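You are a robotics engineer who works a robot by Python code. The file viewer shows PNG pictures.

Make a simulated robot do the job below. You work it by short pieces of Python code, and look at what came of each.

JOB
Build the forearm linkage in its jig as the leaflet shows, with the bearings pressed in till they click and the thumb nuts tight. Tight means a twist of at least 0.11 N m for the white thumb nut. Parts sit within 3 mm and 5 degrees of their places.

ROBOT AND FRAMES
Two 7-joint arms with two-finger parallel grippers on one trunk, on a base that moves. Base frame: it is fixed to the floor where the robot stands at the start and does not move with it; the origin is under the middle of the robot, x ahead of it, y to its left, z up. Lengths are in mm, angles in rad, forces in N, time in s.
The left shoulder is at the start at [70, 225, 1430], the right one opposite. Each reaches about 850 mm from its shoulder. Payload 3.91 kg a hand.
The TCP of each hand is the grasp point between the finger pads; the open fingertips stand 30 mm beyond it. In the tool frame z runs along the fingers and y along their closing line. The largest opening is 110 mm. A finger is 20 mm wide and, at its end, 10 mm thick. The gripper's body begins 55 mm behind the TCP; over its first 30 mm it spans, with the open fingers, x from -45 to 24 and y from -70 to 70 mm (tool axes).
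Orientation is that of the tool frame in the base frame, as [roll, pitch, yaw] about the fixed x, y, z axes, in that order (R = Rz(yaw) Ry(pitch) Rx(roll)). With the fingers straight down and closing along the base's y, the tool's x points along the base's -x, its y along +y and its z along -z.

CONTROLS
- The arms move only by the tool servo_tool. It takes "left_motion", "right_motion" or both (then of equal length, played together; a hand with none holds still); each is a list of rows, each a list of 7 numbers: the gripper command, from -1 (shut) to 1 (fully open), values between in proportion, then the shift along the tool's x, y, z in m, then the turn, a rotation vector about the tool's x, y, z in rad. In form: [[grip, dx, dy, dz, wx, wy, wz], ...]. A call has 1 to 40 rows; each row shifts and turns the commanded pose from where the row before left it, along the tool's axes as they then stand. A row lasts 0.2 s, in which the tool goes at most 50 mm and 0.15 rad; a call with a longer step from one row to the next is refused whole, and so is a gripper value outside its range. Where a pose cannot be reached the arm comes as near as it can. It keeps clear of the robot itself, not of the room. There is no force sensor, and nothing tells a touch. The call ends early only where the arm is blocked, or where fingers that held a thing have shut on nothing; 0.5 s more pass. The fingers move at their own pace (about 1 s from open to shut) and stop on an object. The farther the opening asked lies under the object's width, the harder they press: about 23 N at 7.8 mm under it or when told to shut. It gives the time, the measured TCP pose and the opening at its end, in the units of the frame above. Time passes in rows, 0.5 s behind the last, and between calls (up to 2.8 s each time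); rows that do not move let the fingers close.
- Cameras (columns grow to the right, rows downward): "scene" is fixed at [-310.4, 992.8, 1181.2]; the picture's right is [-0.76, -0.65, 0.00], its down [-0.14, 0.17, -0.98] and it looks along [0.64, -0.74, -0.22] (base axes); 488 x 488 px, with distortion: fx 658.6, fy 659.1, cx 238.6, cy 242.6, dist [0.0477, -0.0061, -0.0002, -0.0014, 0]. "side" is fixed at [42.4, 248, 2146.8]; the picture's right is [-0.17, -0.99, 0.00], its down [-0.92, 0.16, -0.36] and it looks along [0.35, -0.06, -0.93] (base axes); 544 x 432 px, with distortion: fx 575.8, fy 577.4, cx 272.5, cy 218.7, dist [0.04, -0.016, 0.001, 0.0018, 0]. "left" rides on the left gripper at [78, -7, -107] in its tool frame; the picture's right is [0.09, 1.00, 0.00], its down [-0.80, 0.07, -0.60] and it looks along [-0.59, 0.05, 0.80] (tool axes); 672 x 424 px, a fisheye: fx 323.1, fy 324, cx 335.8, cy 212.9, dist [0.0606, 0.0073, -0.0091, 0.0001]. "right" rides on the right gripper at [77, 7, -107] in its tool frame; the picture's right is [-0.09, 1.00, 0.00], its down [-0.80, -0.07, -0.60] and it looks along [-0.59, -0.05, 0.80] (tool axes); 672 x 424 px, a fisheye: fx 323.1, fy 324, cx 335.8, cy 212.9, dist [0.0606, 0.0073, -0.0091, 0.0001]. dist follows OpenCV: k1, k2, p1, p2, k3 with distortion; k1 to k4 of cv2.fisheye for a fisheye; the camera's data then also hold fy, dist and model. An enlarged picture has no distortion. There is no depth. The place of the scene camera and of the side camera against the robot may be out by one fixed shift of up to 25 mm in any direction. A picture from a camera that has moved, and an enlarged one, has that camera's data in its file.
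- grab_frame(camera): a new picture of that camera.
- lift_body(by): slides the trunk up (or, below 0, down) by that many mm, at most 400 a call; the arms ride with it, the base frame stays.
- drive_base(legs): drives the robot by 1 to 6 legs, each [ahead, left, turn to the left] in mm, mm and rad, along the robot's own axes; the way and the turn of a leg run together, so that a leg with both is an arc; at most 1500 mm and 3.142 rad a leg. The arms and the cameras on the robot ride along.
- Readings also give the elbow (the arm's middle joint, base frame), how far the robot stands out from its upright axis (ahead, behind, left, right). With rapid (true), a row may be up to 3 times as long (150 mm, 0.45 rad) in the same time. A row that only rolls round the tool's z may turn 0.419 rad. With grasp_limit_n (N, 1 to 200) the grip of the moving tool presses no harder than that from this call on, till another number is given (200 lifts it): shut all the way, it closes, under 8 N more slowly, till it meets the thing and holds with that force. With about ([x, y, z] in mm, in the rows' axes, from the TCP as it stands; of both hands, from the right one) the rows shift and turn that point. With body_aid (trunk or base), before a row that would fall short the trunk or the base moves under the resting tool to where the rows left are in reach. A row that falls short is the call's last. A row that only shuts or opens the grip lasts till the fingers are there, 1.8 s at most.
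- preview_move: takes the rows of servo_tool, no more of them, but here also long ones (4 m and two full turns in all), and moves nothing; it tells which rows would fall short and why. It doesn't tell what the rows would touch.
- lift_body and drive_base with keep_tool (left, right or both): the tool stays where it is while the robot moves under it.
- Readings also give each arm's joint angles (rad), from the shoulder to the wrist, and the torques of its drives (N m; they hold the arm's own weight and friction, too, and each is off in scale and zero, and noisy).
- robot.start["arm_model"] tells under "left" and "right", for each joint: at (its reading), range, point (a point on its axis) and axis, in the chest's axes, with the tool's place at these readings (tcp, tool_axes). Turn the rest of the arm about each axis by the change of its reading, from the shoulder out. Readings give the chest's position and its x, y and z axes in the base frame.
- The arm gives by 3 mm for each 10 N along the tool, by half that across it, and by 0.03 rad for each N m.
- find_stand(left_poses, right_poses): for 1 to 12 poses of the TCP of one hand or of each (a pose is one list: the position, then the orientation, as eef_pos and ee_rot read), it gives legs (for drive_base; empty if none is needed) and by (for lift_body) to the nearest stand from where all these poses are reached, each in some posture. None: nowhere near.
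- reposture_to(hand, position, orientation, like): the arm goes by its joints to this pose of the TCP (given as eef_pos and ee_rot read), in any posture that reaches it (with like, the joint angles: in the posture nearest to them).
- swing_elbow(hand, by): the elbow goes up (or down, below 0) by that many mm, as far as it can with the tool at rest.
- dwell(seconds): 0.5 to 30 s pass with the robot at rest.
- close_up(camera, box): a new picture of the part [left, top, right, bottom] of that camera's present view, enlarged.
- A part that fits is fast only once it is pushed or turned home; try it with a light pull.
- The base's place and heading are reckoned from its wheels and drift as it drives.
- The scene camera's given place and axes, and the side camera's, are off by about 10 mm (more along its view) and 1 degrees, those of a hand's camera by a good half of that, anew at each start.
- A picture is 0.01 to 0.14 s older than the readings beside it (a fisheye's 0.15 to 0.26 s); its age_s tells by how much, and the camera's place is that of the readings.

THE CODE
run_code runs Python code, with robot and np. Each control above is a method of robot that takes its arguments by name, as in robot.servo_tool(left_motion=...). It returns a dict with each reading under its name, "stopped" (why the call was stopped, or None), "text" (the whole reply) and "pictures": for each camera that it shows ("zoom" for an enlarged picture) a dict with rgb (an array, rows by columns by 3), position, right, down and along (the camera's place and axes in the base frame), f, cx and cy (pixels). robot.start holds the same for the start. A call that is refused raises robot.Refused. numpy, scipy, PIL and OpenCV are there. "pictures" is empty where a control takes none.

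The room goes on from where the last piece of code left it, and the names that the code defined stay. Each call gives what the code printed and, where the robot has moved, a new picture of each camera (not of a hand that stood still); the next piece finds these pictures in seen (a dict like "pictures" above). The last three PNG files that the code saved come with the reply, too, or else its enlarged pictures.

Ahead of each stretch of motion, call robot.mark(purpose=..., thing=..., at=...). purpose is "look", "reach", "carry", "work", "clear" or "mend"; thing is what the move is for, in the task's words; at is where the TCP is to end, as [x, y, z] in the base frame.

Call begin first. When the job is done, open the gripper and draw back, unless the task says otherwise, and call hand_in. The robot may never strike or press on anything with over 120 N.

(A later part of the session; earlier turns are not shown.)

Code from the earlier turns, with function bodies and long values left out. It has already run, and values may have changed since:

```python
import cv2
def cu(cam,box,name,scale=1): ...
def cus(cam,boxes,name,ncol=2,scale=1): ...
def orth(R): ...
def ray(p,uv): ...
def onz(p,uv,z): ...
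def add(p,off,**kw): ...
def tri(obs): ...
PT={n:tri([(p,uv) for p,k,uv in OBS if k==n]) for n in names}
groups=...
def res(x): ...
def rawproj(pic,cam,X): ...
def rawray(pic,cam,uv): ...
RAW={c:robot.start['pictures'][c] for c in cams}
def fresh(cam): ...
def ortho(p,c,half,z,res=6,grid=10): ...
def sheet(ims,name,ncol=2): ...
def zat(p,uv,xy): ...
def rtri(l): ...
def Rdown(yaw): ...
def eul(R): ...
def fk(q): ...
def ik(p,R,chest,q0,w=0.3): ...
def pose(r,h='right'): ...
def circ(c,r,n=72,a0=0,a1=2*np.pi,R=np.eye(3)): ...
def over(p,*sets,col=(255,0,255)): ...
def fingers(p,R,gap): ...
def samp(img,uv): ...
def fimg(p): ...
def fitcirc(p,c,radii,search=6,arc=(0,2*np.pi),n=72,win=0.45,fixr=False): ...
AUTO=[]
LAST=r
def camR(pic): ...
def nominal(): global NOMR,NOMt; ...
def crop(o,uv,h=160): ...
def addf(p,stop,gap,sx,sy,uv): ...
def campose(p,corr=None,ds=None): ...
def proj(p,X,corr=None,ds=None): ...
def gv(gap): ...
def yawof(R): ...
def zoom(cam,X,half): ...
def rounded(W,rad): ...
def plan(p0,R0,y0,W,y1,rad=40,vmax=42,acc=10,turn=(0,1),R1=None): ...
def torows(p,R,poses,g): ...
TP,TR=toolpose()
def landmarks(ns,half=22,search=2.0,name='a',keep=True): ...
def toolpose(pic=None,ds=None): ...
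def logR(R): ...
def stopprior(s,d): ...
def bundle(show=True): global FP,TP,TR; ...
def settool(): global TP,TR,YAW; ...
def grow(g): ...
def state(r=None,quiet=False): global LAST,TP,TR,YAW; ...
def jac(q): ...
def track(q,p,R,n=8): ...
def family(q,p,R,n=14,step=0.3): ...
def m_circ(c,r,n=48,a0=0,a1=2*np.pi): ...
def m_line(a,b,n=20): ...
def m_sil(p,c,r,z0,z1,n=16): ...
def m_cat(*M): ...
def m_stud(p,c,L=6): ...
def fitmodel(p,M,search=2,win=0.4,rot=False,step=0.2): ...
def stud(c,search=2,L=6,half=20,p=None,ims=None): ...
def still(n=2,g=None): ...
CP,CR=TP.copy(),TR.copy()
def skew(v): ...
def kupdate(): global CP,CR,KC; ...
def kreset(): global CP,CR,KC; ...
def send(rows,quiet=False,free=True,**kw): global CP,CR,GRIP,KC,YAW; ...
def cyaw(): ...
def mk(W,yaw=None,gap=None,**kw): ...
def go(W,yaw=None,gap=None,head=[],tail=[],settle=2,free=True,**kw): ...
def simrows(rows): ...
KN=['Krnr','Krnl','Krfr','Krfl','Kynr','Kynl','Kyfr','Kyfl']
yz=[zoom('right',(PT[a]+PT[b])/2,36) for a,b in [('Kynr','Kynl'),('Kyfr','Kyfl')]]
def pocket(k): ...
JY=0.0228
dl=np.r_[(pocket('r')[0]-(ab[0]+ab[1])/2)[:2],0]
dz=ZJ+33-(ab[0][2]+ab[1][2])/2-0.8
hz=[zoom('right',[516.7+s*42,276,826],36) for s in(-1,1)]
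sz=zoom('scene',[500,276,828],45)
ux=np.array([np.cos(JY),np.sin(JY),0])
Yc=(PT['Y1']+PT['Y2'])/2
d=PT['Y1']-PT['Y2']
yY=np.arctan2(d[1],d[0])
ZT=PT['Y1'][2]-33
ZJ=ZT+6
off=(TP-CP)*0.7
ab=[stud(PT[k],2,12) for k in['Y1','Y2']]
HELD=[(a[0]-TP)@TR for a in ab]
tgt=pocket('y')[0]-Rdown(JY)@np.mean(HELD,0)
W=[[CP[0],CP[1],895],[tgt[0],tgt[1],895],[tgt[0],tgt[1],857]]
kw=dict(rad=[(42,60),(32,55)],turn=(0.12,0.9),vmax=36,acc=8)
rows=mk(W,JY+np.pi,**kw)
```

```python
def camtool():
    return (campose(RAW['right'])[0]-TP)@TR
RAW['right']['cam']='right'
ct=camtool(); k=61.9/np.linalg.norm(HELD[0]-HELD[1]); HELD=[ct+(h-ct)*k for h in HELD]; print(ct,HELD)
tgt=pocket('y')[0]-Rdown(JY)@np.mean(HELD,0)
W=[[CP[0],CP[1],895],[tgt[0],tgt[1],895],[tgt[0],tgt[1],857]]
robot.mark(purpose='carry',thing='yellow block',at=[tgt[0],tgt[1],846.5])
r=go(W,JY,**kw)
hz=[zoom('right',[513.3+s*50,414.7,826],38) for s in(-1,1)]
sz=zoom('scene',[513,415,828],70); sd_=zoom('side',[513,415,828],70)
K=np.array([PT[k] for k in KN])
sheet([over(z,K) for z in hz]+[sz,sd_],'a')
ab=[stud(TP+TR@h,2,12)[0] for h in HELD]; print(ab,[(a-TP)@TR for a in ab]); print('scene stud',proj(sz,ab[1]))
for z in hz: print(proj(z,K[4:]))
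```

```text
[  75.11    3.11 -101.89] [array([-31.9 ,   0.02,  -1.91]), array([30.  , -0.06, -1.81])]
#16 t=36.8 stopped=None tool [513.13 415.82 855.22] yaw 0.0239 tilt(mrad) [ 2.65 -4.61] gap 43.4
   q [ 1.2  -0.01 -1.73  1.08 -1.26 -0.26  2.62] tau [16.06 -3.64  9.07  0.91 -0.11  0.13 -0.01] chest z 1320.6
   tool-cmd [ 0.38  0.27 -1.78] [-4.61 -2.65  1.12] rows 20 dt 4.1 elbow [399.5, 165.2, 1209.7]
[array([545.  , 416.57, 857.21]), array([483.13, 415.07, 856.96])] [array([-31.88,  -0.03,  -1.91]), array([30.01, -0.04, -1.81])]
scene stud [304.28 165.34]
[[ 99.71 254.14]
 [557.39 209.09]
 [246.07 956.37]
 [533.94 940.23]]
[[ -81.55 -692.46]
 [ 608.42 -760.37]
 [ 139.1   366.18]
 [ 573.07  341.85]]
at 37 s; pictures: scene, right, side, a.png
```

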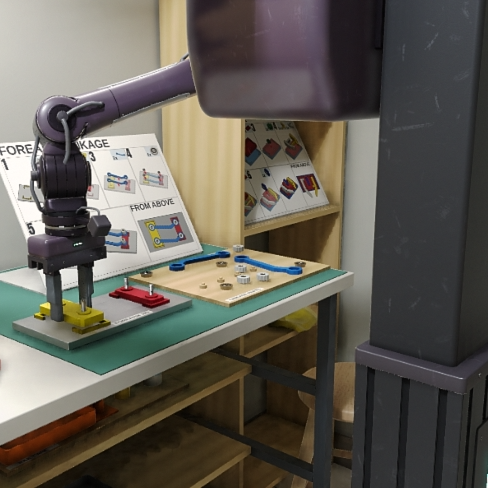

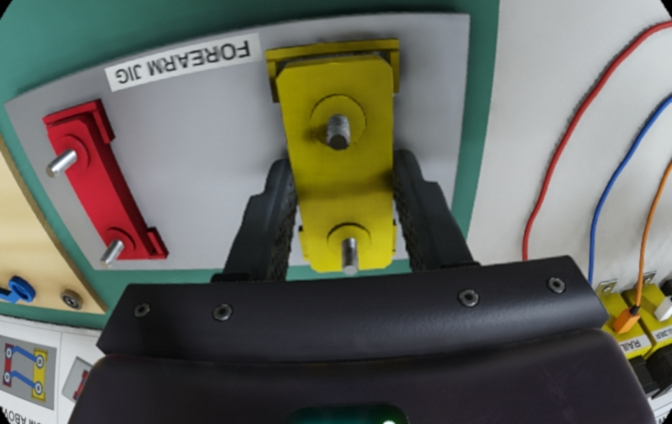

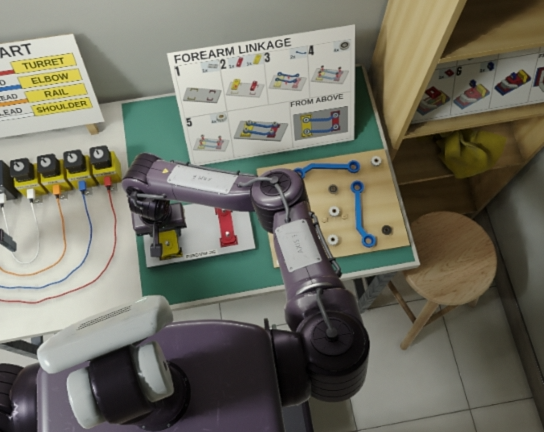

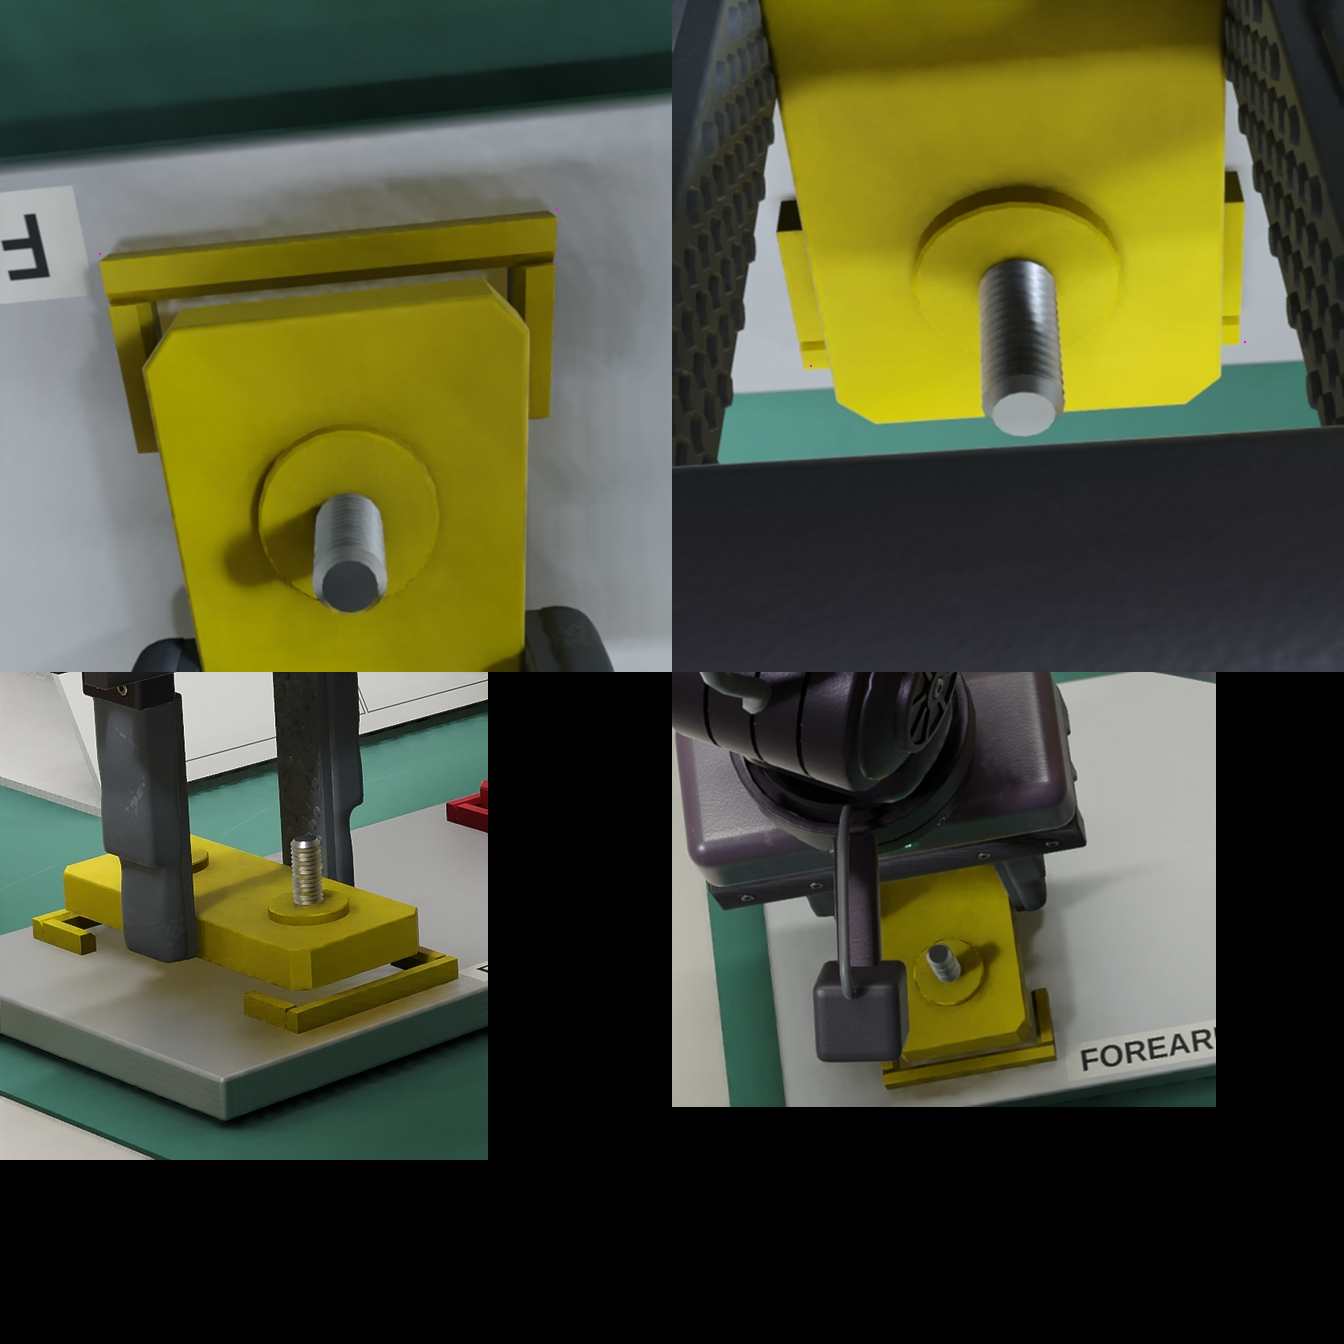

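```python
add(hz[0],(0,0),Kynr=(100,261),Kynl=(557,216)); add(hz[1],(672,0),Kyfr=(804,370),Kyfl=(1239,344))
HELD=[(a-TP)@TR for a in ab]
groups.append(['Srf','Srn','Syf','Syn'])
_=landmarks(['Srf','Srn','B1'],name=None,search=2)
bundle(show=['Srf','Srn'])
ab=[TP+TR@h for h in HELD]; d=ab[0]-ab[1]; print('block',(ab[0]+ab[1])/2,np.arctan2(d[1],d[0]),'pocket',pocket('y'))
dl=np.r_[(pocket('y')[0]-(ab[0]+ab[1])/2)[:2],0]; dz=ZJ+33-(ab[0][2]+ab[1][2])/2-0.8; print(dl,dz)
assert np.linalg.norm(dl)<2
r=go([CP+dl+[0,0,-2],CP+dl+[0,0,dz]],cyaw()-0.002,rad=1,vmax=4,acc=3,free=False)
ab=[stud(TP+TR@h,2,12)[0] for h in HELD]; print(ab,[(a-TP)@TR for a in ab])
hz=[zoom('right',[513.3+s*50,414.7,826],38) for s in(-1,1)]
sz=zoom('scene',[513,415,828],62)
sheet(hz+[over(sz,np.r_[ab[1][:2],ZJ+33])],'a')
```

```text
Srf [0.4  0.04 0.  ] [2.97] 0.025
Srn [0.49 0.29 0.  ] [2.96] 0.021
B1 [ 0.34 -1.01  0.  ] [5.62 9.18] 0.024
scene [ 0.25 14.29  0.8 ] [-0.38  0.75  0.02] [1.19 1.01 1.29] [0.04 0.05 0.04]
right [-3.54 -0.74  6.04] [-0.19 -0.11  0.1 ] [0.1  0.15 0.2 ] [0.05 0.03 0.03]
('right', 7) [-0.33 -0.92 -1.15] [-0.1  -1.55  0.06]
('right', 11) [1.6  0.45 1.05] [-0.73  0.12 -0.97]
('right', 12) [-1.3   0.24 -0.48] [-0.13 -1.16  0.31]
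('right', 14) [-0.81 -0.59 -0.2 ] [-0.63 -0.04 -0.12]
('right', 16) [-0.12  0.09  0.4 ] [ 0.34 -0.37 -0.92]
Srf [547.49 276.13 848.38] [11.78 15.17 11.62]
Srn [485.75 275.02 848.38] [ 5.17 15.29 11.62]
FP [ 0.62  9.75 29.99] NOM [  77.7     6.9  -107.21]
rms 0.8246178211567912 fingers 1.3759388003190327
bad [('left', 0, 'L1s', array([3.1, 0.6])), ('right', 0, 'L2k', array([-0.1,  4.6])), ('right', 1, 'R1', array([-1.7, -3.1])), ('right', 2, 'R2', array([3.7, 1.1]))]
tool [512.92 416.01 855.14] yaw 0.0248 tilt [ 2.59 -4.43] tool-cmd [ 0.04  0.38 -1.1 ] [-3.02 -2.11  2.18]
block [513.85 416.   857.01] 0.02502525657871868 pocket (array([513.97, 415.3 , 821.26]), np.float64(0.02078931954974154))
[ 0.12 -0.7   0.  ] -9.328165918869491
#17 t=38.1 stopped=None tool [512.86 414.66 846.57] yaw 0.0185 tilt(mrad) [-1.77 -0.25] gap 43.4
   q [ 1.19 -0.01 -1.73  1.06 -1.24 -0.26  2.61] tau [15.34 -2.8   8.22  0.9  -0.34 -0.09  0.  ] chest z 1320.6
   tool-cmd [-0.14 -0.27 -0.34] [-0.25  1.77 -2.1 ] rows 6 dt 1.3 elbow [393.9, 168.2, 1203.3]
[array([544.73, 415.21, 848.43]), array([482.87, 414.05, 848.44])] [array([-31.87,  -0.04,  -1.91]), array([30.  , -0.05, -1.81])]
at 38 s; pictures: scene, right, side, a.png
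```

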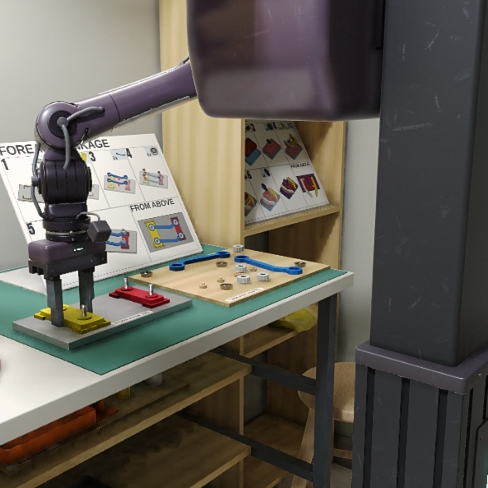

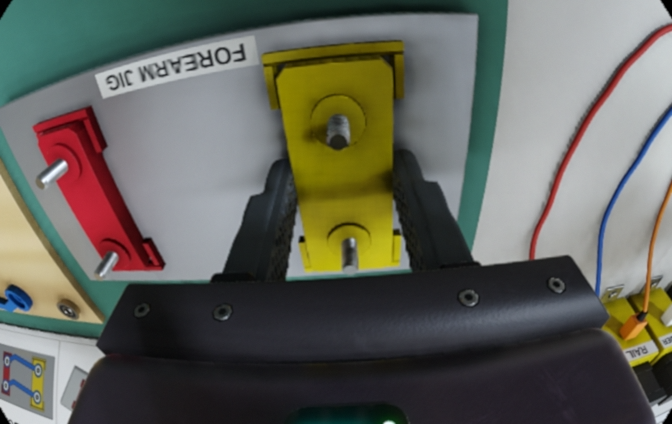

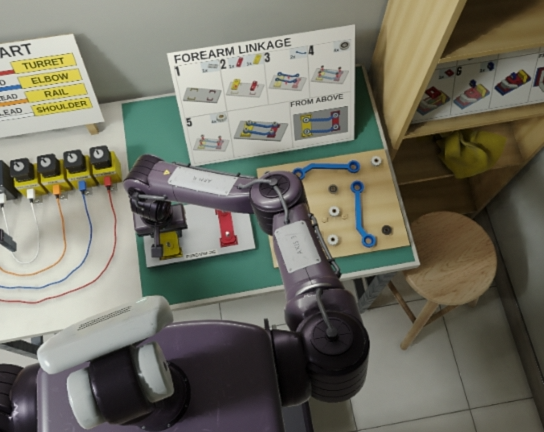

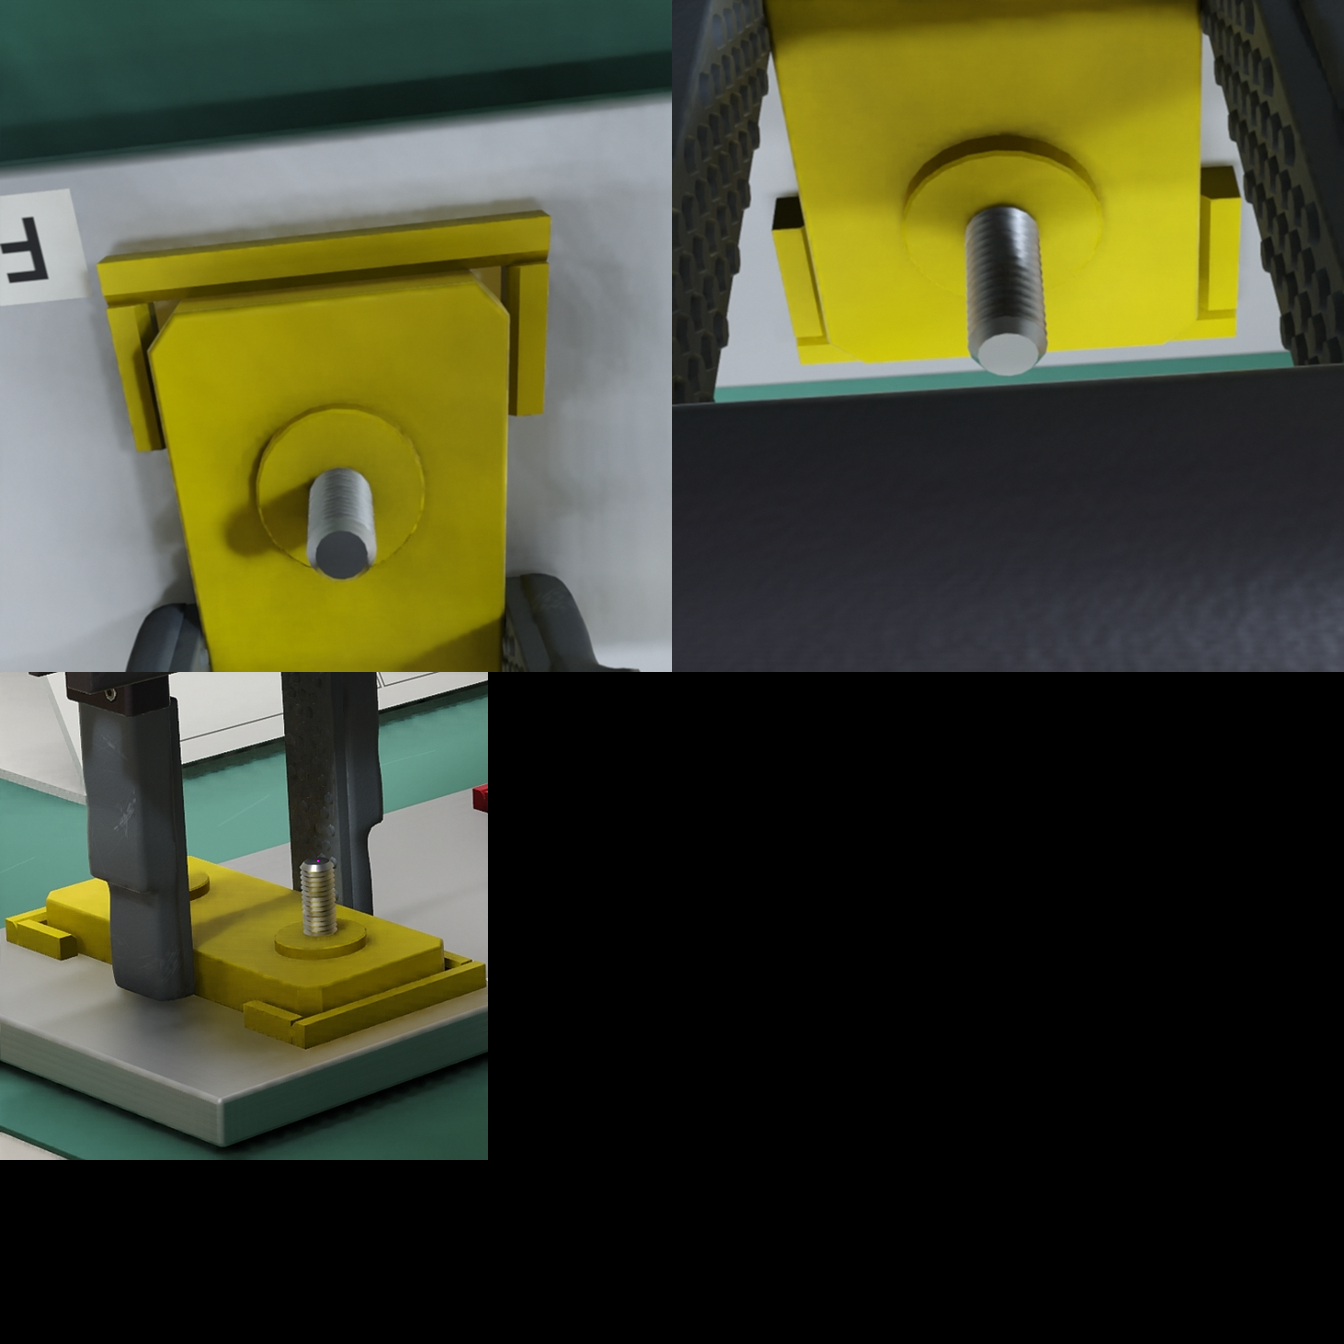

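```python
PT['Syf'],PT['Syn']=ab[0].copy(),ab[1].copy()
add(hz[0],(0,0),Kynr=(97,265),Kynl=(551,217)); add(hz[1],(672,0),Kyfr=(800,365),Kyfl=(1234,337))
zl=PT['L2s'][2]; print({k:PT[k] for k in ['L1k','L1s','L2k','L2s']},ZT)
a=zoom('side',[495,-55,zl],95); b=zoom('side',[622,10,zl],95)
sheet([ortho(a,[495,-50],(92,30),zl,6)],'a'); sheet([ortho(b,[628,10],(30,92),zl,6)],'b')
sheet([zoom('scene',PT['L2k']+[20,0,0],42),zoom('scene',PT['L1k']+[0,-20,0],42)],'c')
```

```text
{'L1k': array([622.15,  80.21, 818.26]), 'L1s': array([620.36, -59.48, 818.31]), 'L2k': array([425.31, -54.78, 818.29]), 'L2s': array([564.85, -57.  , 818.28])} 809.4793752267426
at 38 s; pictures: a.png, b.png, c.png
```

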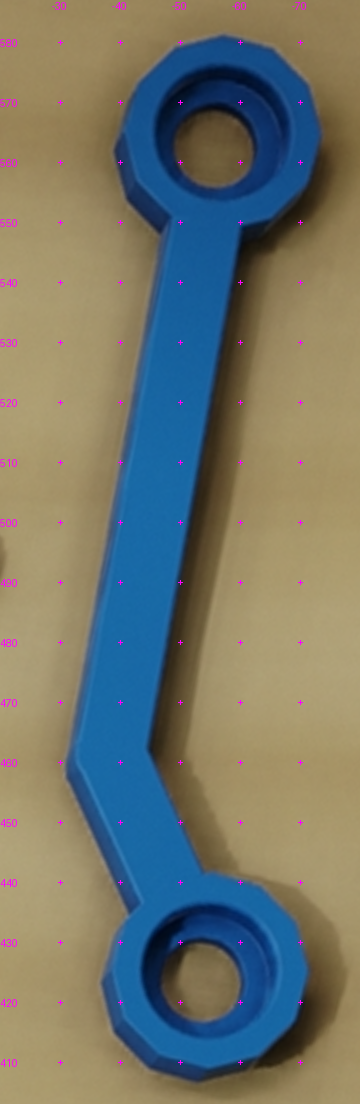

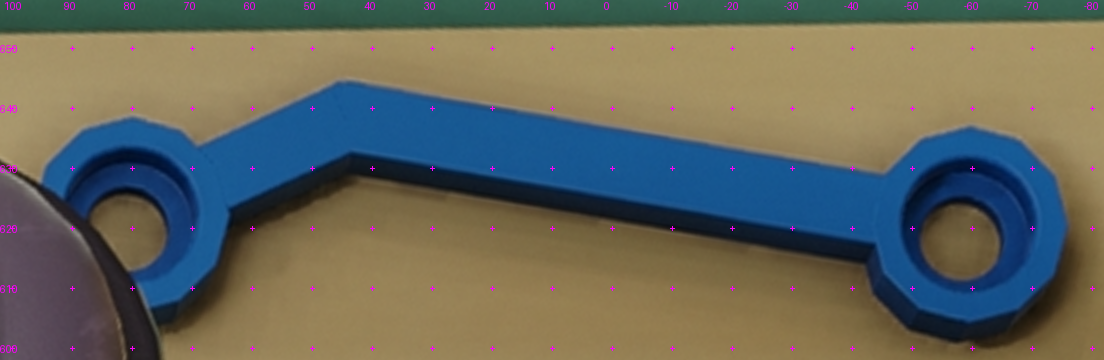

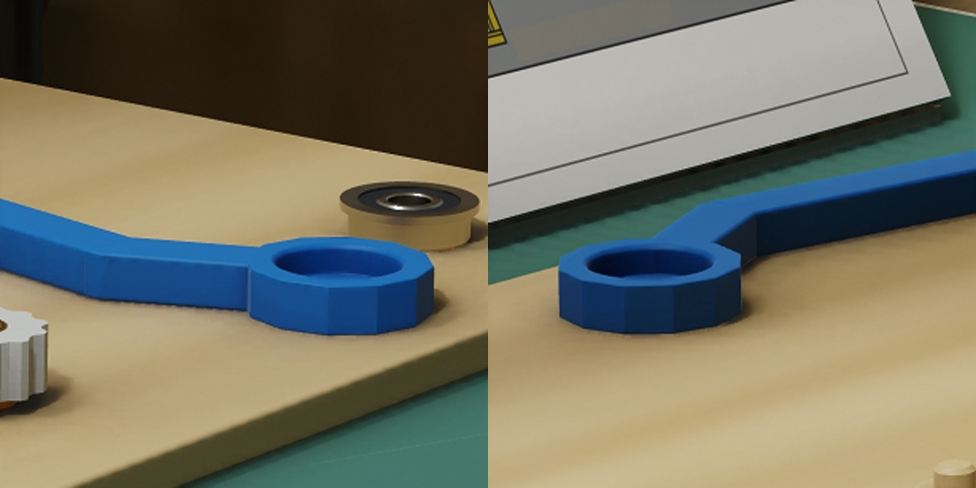

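```python
def linkgrasp(s,k,al=69):
    e=(k-s)[:2]; e/=np.linalg.norm(e); n=np.array([e[1],-e[0]]); kink=s[:2]+103.5*e+16.8*n; b=kink-s[:2]; b/=np.linalg.norm(b)
    return s[:2]+al*b,np.arctan2(b[1],b[0])
g2,a2=linkgrasp(PT['L2s'],PT['L2k']); a2-=np.pi; g1,a1=linkgrasp(PT['L1s'],PT['L1k']); print(g2,a2,g1,a1)
def regrip(rows,k,g0):
    for w in rows[:k]: w[0]=g0
    return rows
robot.mark(purpose='clear',thing='yellow block',at=list(CP))
r=send(grow(gv(56)),quiet=True)
robot.mark(purpose='reach',thing='first blue link',at=[g2[0],g2[1],ZT+31.3])
rows=regrip(mk([[CP[0],CP[1],898],[g2[0],g2[1],892],[g2[0],g2[1],858]],a2,24,rad=[(18,45),(25,45)],turn=(0.14,0.9),vmax=42,acc=10),3,gv(56)); Q=simrows(rows)
r=send(rows+still(2,gv(24)))
_=landmarks(['L2k','L2s','B2','N2','B4','N4'],name='a',search=3)
for n in ['Srf','Srn','Syf','Syn']:
    p=zoom('side',PT[n],50); c,rr,e=fitcirc(p,PT[n],[3.0],search=2); print(n,c,rr,e); AUTO.append((p,n,proj(p,c)))
SS=[zoom('scene',(PT[a]+PT[b])/2-[0,0,8],42) for a,b in [('Srf','Srn'),('Syf','Syn')]]
sheet([cv2.resize(z['rgb'],None,fx=1.5,fy=1.5,interpolation=cv2.INTER_CUBIC) for z in SS],'b')
```

```text
[496.93 -44.86] -0.17684840292534387 [632.29   8.49] 1.3971312955243305
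sim end [ 1.19  1.13 -1.72  1.44 -1.07 -0.1   2.05] margin [1.71 0.39 0.84 0.85 0.12 1.73 0.31]
#19 t=43.5 stopped=None tool [496.84 -46.05 856.23] yaw -0.1753 tilt(mrad) [0.7  4.17] gap 24.2
   q [ 1.19  1.13 -1.73  1.44 -1.05 -0.09  2.04] tau [12.42  2.9   9.88  0.46 -0.26  0.02  0.04] chest z 1320.4
   tool-cmd [-0.09 -1.19 -1.77] [ 4.17 -0.7   1.55] rows 19 dt 4.6 elbow [256.8, -118.9, 1266.8]
L2k [-0.08  0.36  0.  ] [11.22] 0.072
L2s [-0.86  0.72  0.  ] [10.92] 0.039
B2 [-0.13  0.46  0.  ] [5.6  9.16] 0.024
N2 [-0.07  0.43  0.  ] [5.67] 0.007
B4 [-0.28  0.67  0.  ] [5.57 9.18] 0.023
N4 [0.01 0.45 0.  ] [5.55] 0.044
Srf [547.67 276.29 848.38] [3.03] 0.030776912377211252
Srn [485.78 275.13 848.38] [3.04] 0.02479313789559834
Syf [544.69 416.07 848.43] [3.01] 0.03360042742629443
Syn [482.92 414.93 848.44] [3.05] 0.031577786575090805
at 44 s; pictures: scene, right, side, a.png, b.png
```

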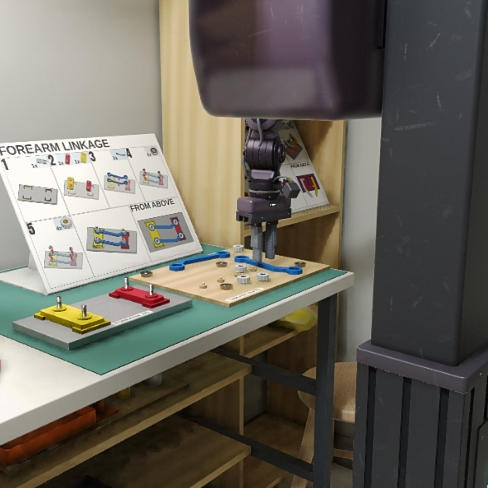

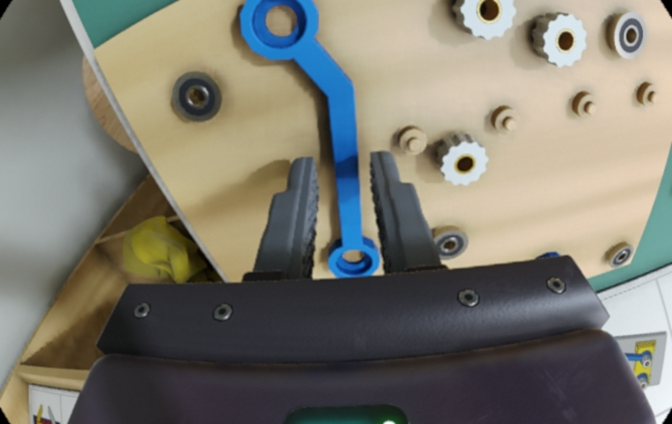

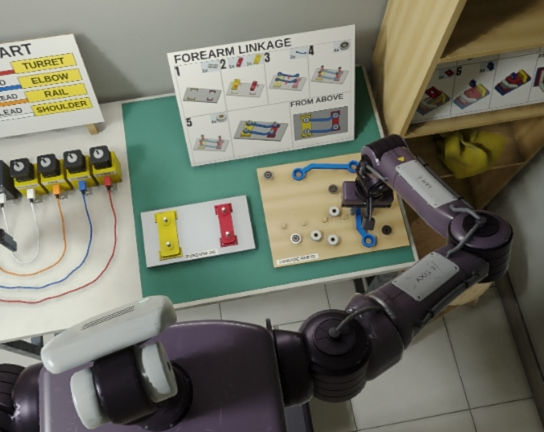

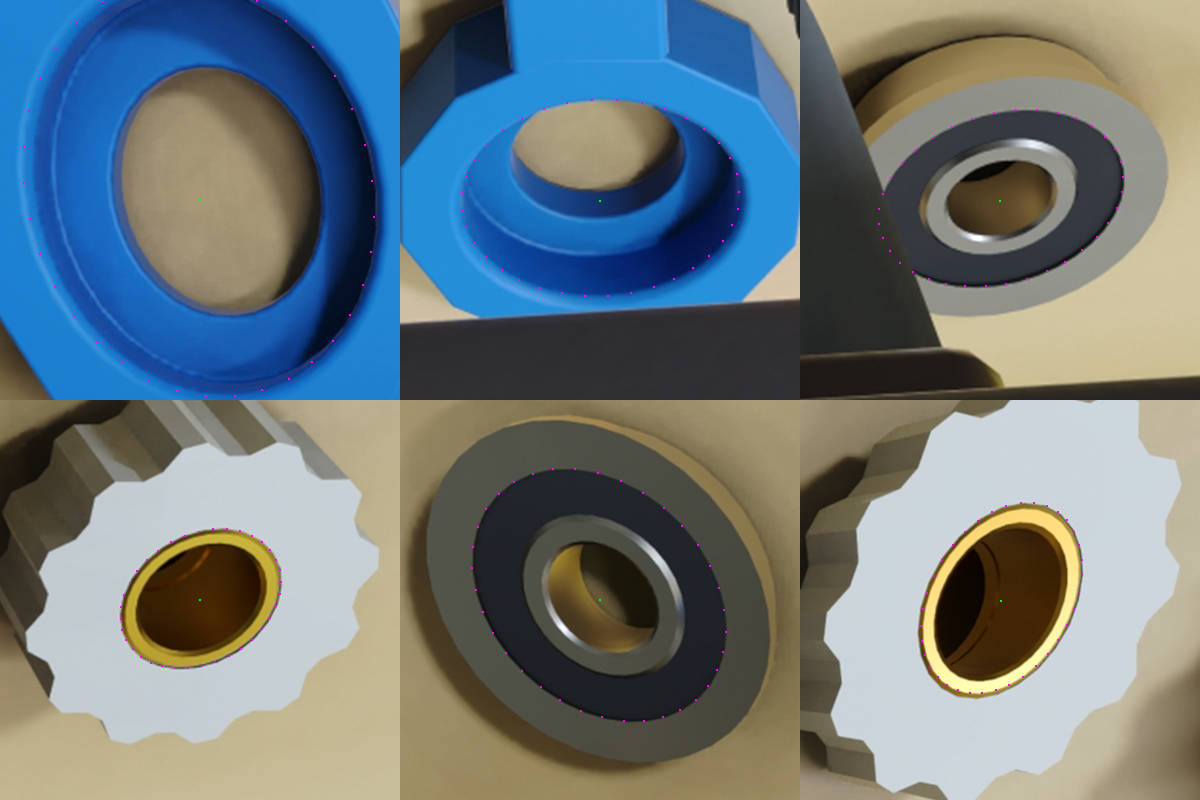

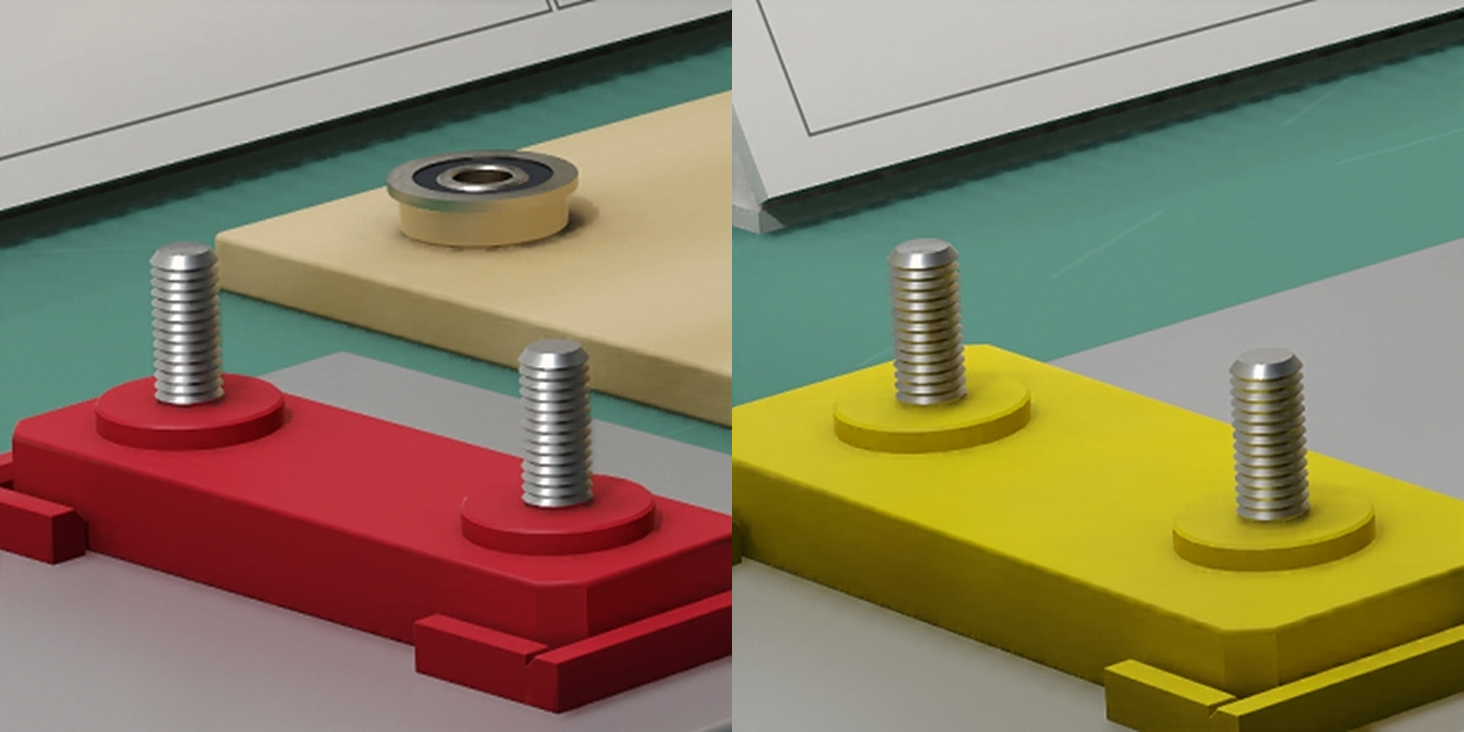

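```python
f15=lambda u,v:((u+.5)/1.5-.5,(v+.5)/1.5-.5)
add(SS[0],(0,0),Srf=f15(184,246),Srn=f15(553,345),B1=f15(483,176)); add(SS[1],(0,0),Syf=f15(922-732,246),Syn=f15(1265-732,355))
AUTO[:]=[a for a in AUTO if not(a[0].get('stop')==19 and a[1][0]=='L')]
bundle(show=['Srf','Srn','Syf','Syn','L2k','L2s'])
g2,a2=linkgrasp(PT['L2s'],PT['L2k']); a2-=np.pi; ZT=PT['Y1'][2]-33
off=(TP-CP)*0.7
r=go([np.r_[g2,ZT+31.5]-off],a2,tail=grow(-1),vmax=10,acc=5,free=False)
def m_eye(c,ang):
    c=np.array(c,float); V=[c+16.25*np.array([np.cos(ang+k*np.pi/6),np.sin(ang+k*np.pi/6),0]) for k in range(13)]
    return m_cat(*[m_line(V[k]*.9+V[k+1]*.1,V[k]*.1+V[k+1]*.9,6) for k in range(12)],m_circ(c-[0,0,.2],11.25))
def eye(c,ang,search=2,cam='right',ims=None,half=26):
    c=np.array(c,float); p=zoom(cam,c,half if cam=='right' else 50); d,e,P=fitmodel(p,m_eye(c,ang),search)
    if ims is not None: ims.append(over(p,P))
    return c+d,e
ims=[]; ek=eye(PT['L2k'],-0.016,ims=ims); es=eye(PT['L2s'],-0.016,ims=ims); print(ek,es,np.linalg.norm(ek[0]-es[0]))
HELD=[(e[0]-TP)@TR for e in(ek,es)]; print(HELD); sheet(ims,'a')
```

```text
scene [-0.45 14.26  1.83] [-0.38  0.77 -0.  ] [1.07 0.93 1.12] [0.04 0.05 0.04]
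right [-3.49 -0.56  6.02] [-0.16 -0.1   0.1 ] [0.1  0.14 0.19] [0.05 0.03 0.03]
('right', 12) [-1.41  0.18 -0.45] [-0.15 -1.28  0.4 ]
('right', 14) [-0.84 -0.62 -0.17] [-0.68 -0.14 -0.03]
('right', 16) [-0.36  0.11  0.32] [ 0.55 -0.45 -0.86]
('right', 17) [0.53 0.06 0.08] [ 0.08  1.18 -2.13]
('right', 19) [-0.76  0.02 -0.11] [-0.09 -0.25  0.43]
L2k [425.32 -54.61 818.4 ] [0.3  0.35 0.24]
L2s [564.81 -56.9  818.39] [0.19 0.18 0.24]
Srf [547.25 276.31 848.79] [0.27 0.28 0.27]
Srn [485.68 275.16 848.78] [0.22 0.29 0.27]
Syf [544.35 415.87 848.78] [0.48 0.39 0.27]
Syn [482.63 414.68 848.78] [0.46 0.39 0.28]
FP [ 0.62  9.75 29.99] NOM [  77.77    6.87 -107.11]
rms 0.8046840059823819 fingers 1.3941316918424285
bad [('left', 0, 'L1s', array([3.1, 0.6])), ('right', 0, 'L2k', array([-0.2,  4.7])), ('right', 1, 'R1', array([-1.8, -3. ])), ('right', 2, 'R2', array([3.7, 1.1]))]
tool [496.92 -46.4  856.36] yaw -0.1751 tilt [0.73 4.08] tool-cmd [-0.01 -1.27 -0.99] [ 3.01 -0.51  1.61]
#20 t=45.3 stopped=None tool [495.97 -45.08 841.58] yaw -0.1755 tilt(mrad) [-0.47  4.4 ] gap 11.2
   q [ 1.16  1.11 -1.73  1.41 -1.02 -0.09  2.04] tau [11.96  3.77  9.39  0.32 -0.17  0.03  0.  ] chest z 1320.4
   tool-cmd [-0.94 -1.25 -0.21] [4.4  0.46 1.85] rows 5 dt 1.8 elbow [257.6, -117.9, 1260.2]
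(array([424.94, -55.59, 818.4 ]), np.float64(0.12102658060613504)) (array([564.24, -57.13, 818.39]), np.float64(0.14015109268624337)) 139.31059604742381
[array([ 68.08, -22.84,  23.17]), array([-69.36,  -0.04,  23.11])]
at 45 s; pictures: scene, right, side, a.png
```

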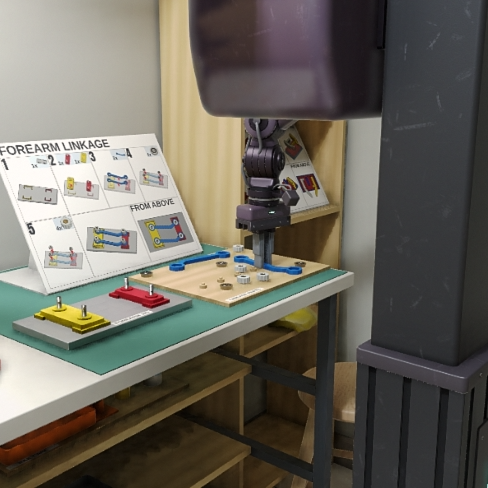

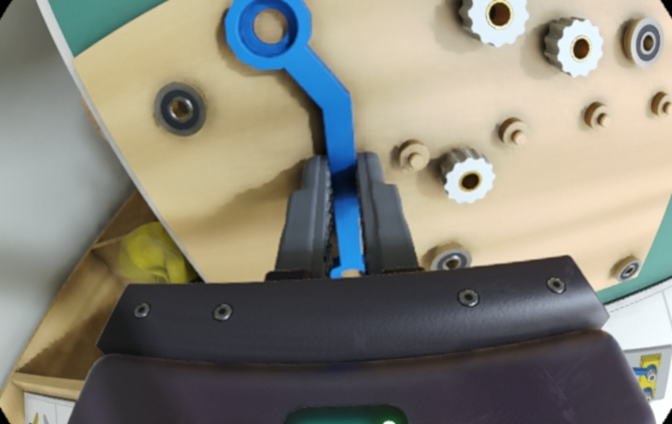

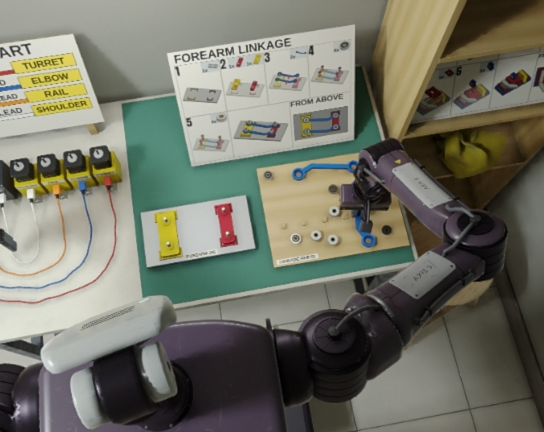

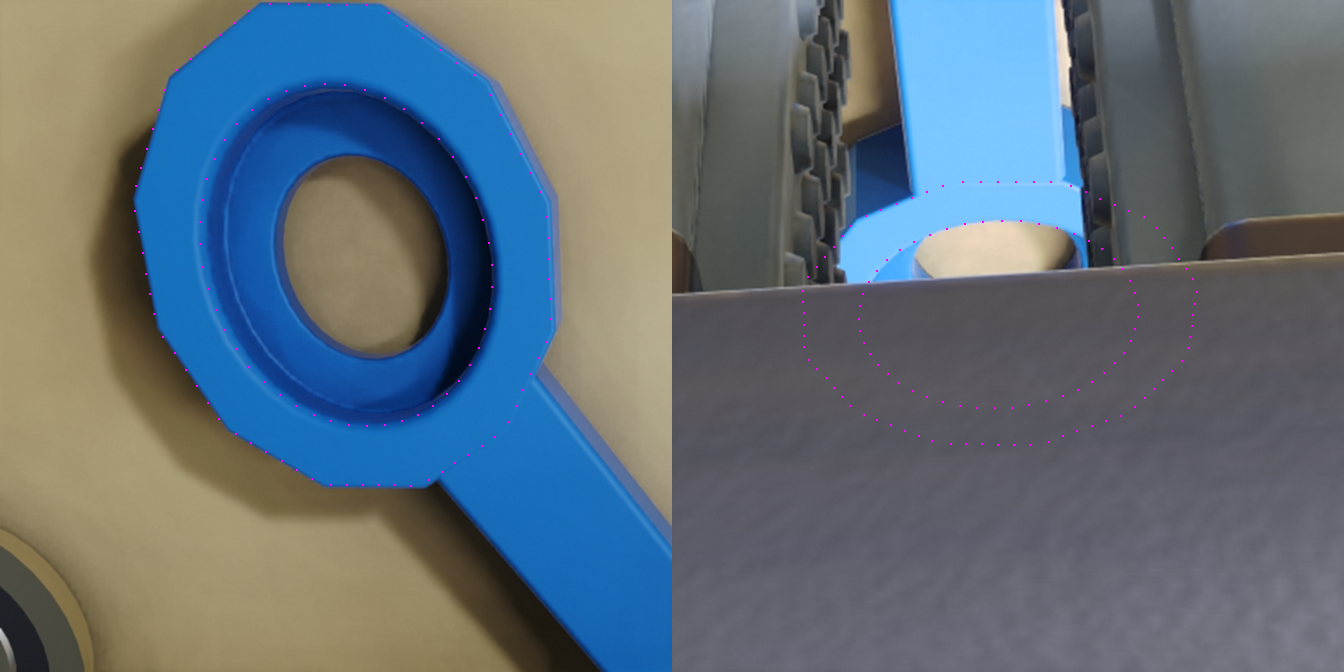

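```python
RAW['right']['cam']='right'; ct=camtool(); k=139.7/np.linalg.norm(HELD[0]-HELD[1]); HELD=[ct+(h-ct)*k for h in HELD]; print(HELD)
def linkplace(A,B,near):
    d=PT[B]-PT[A]; h=Rdown(0)@(HELD[1]-HELD[0]); y=np.arctan2(d[1],d[0])-np.arctan2(h[1],h[0]); y+=2*np.pi*np.round((near-y)/(2*np.pi))
    t=(PT[A]+PT[B])/2-[0,0,9]-Rdown(y)@np.mean(HELD,0); return t,y
t,y=linkplace('Srn','Syn',1.4); print(t,y)
robot.mark(purpose='carry',thing='first blue link',at=list(t))
rows=mk([[CP[0],CP[1],903],[t[0],t[1],903],[t[0],t[1],886]],y,rad=[(45,60),(16,40)],turn=(0.12,0.93),vmax=38,acc=8); Q=simrows(rows)
rows+=[[-1,0,0,d/1000,0,0,0] for d in (3,6,6,4)]
r=send(rows+still(2))
ims=[]; ek=eye(TP+TR@HELD[0],JY+np.pi/2,ims=ims); print((ek[0]-TP)@TR,ek[1])
for n in ['Srn','Srf','Syf']:
    c,e,p=stud(PT[n],2,5,ims=ims); print(n,c-PT[n],e)
sheet(ims,'a')
print('eyes',[TP+TR@h-PT[n] for h,n in zip(HELD,['Srn','Syn'])])
sheet([zoom(c,PT[n]-[0,0,8],42) for c in['scene','side'] for n in ['Syn','Srn']],'b')
```

```text
[array([ 68.06, -22.92,  23.52]), array([-69.76,  -0.05,  23.46])]
[472.66 345.7  863.27] 1.428237775765749
sim end [ 1.31  0.27 -1.81  1.54 -1.25 -0.23  1.4 ] margin [1.63 0.67 0.75 0.76 0.18 1.76 0.93]
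#21 t=51.0 stopped=None tool [471.72 345.33 866.1 ] yaw 1.4278 tilt(mrad) [ 2.37 -0.47] gap 11.2
   q [ 1.3   0.27 -1.85  1.51 -1.2  -0.25  1.38] tau [15.44 -0.65  9.96  1.65 -0.27 -0.04  0.03] chest z 1321.5
   tool-cmd [-0.95 -0.38 -0.9 ] [-0.47 -2.37 -0.45] rows 24 dt 5.7 elbow [403.9, 86.5, 1237.4]
[ 68.18 -22.72  23.52] 0.17542148169446445
Srn [-0.77  0.73  0.  ] 0.04006371519324538
Srf [-1.25  0.74  0.  ] 0.05411523169406586
Syf [1.11 0.81 0.  ] 0.15584647381741001
eyes [array([-0.92, -0.47, -6.14]), array([-0.86, -0.32, -6.15])]
at 51 s; pictures: scene, right, side, a.png, b.png
```

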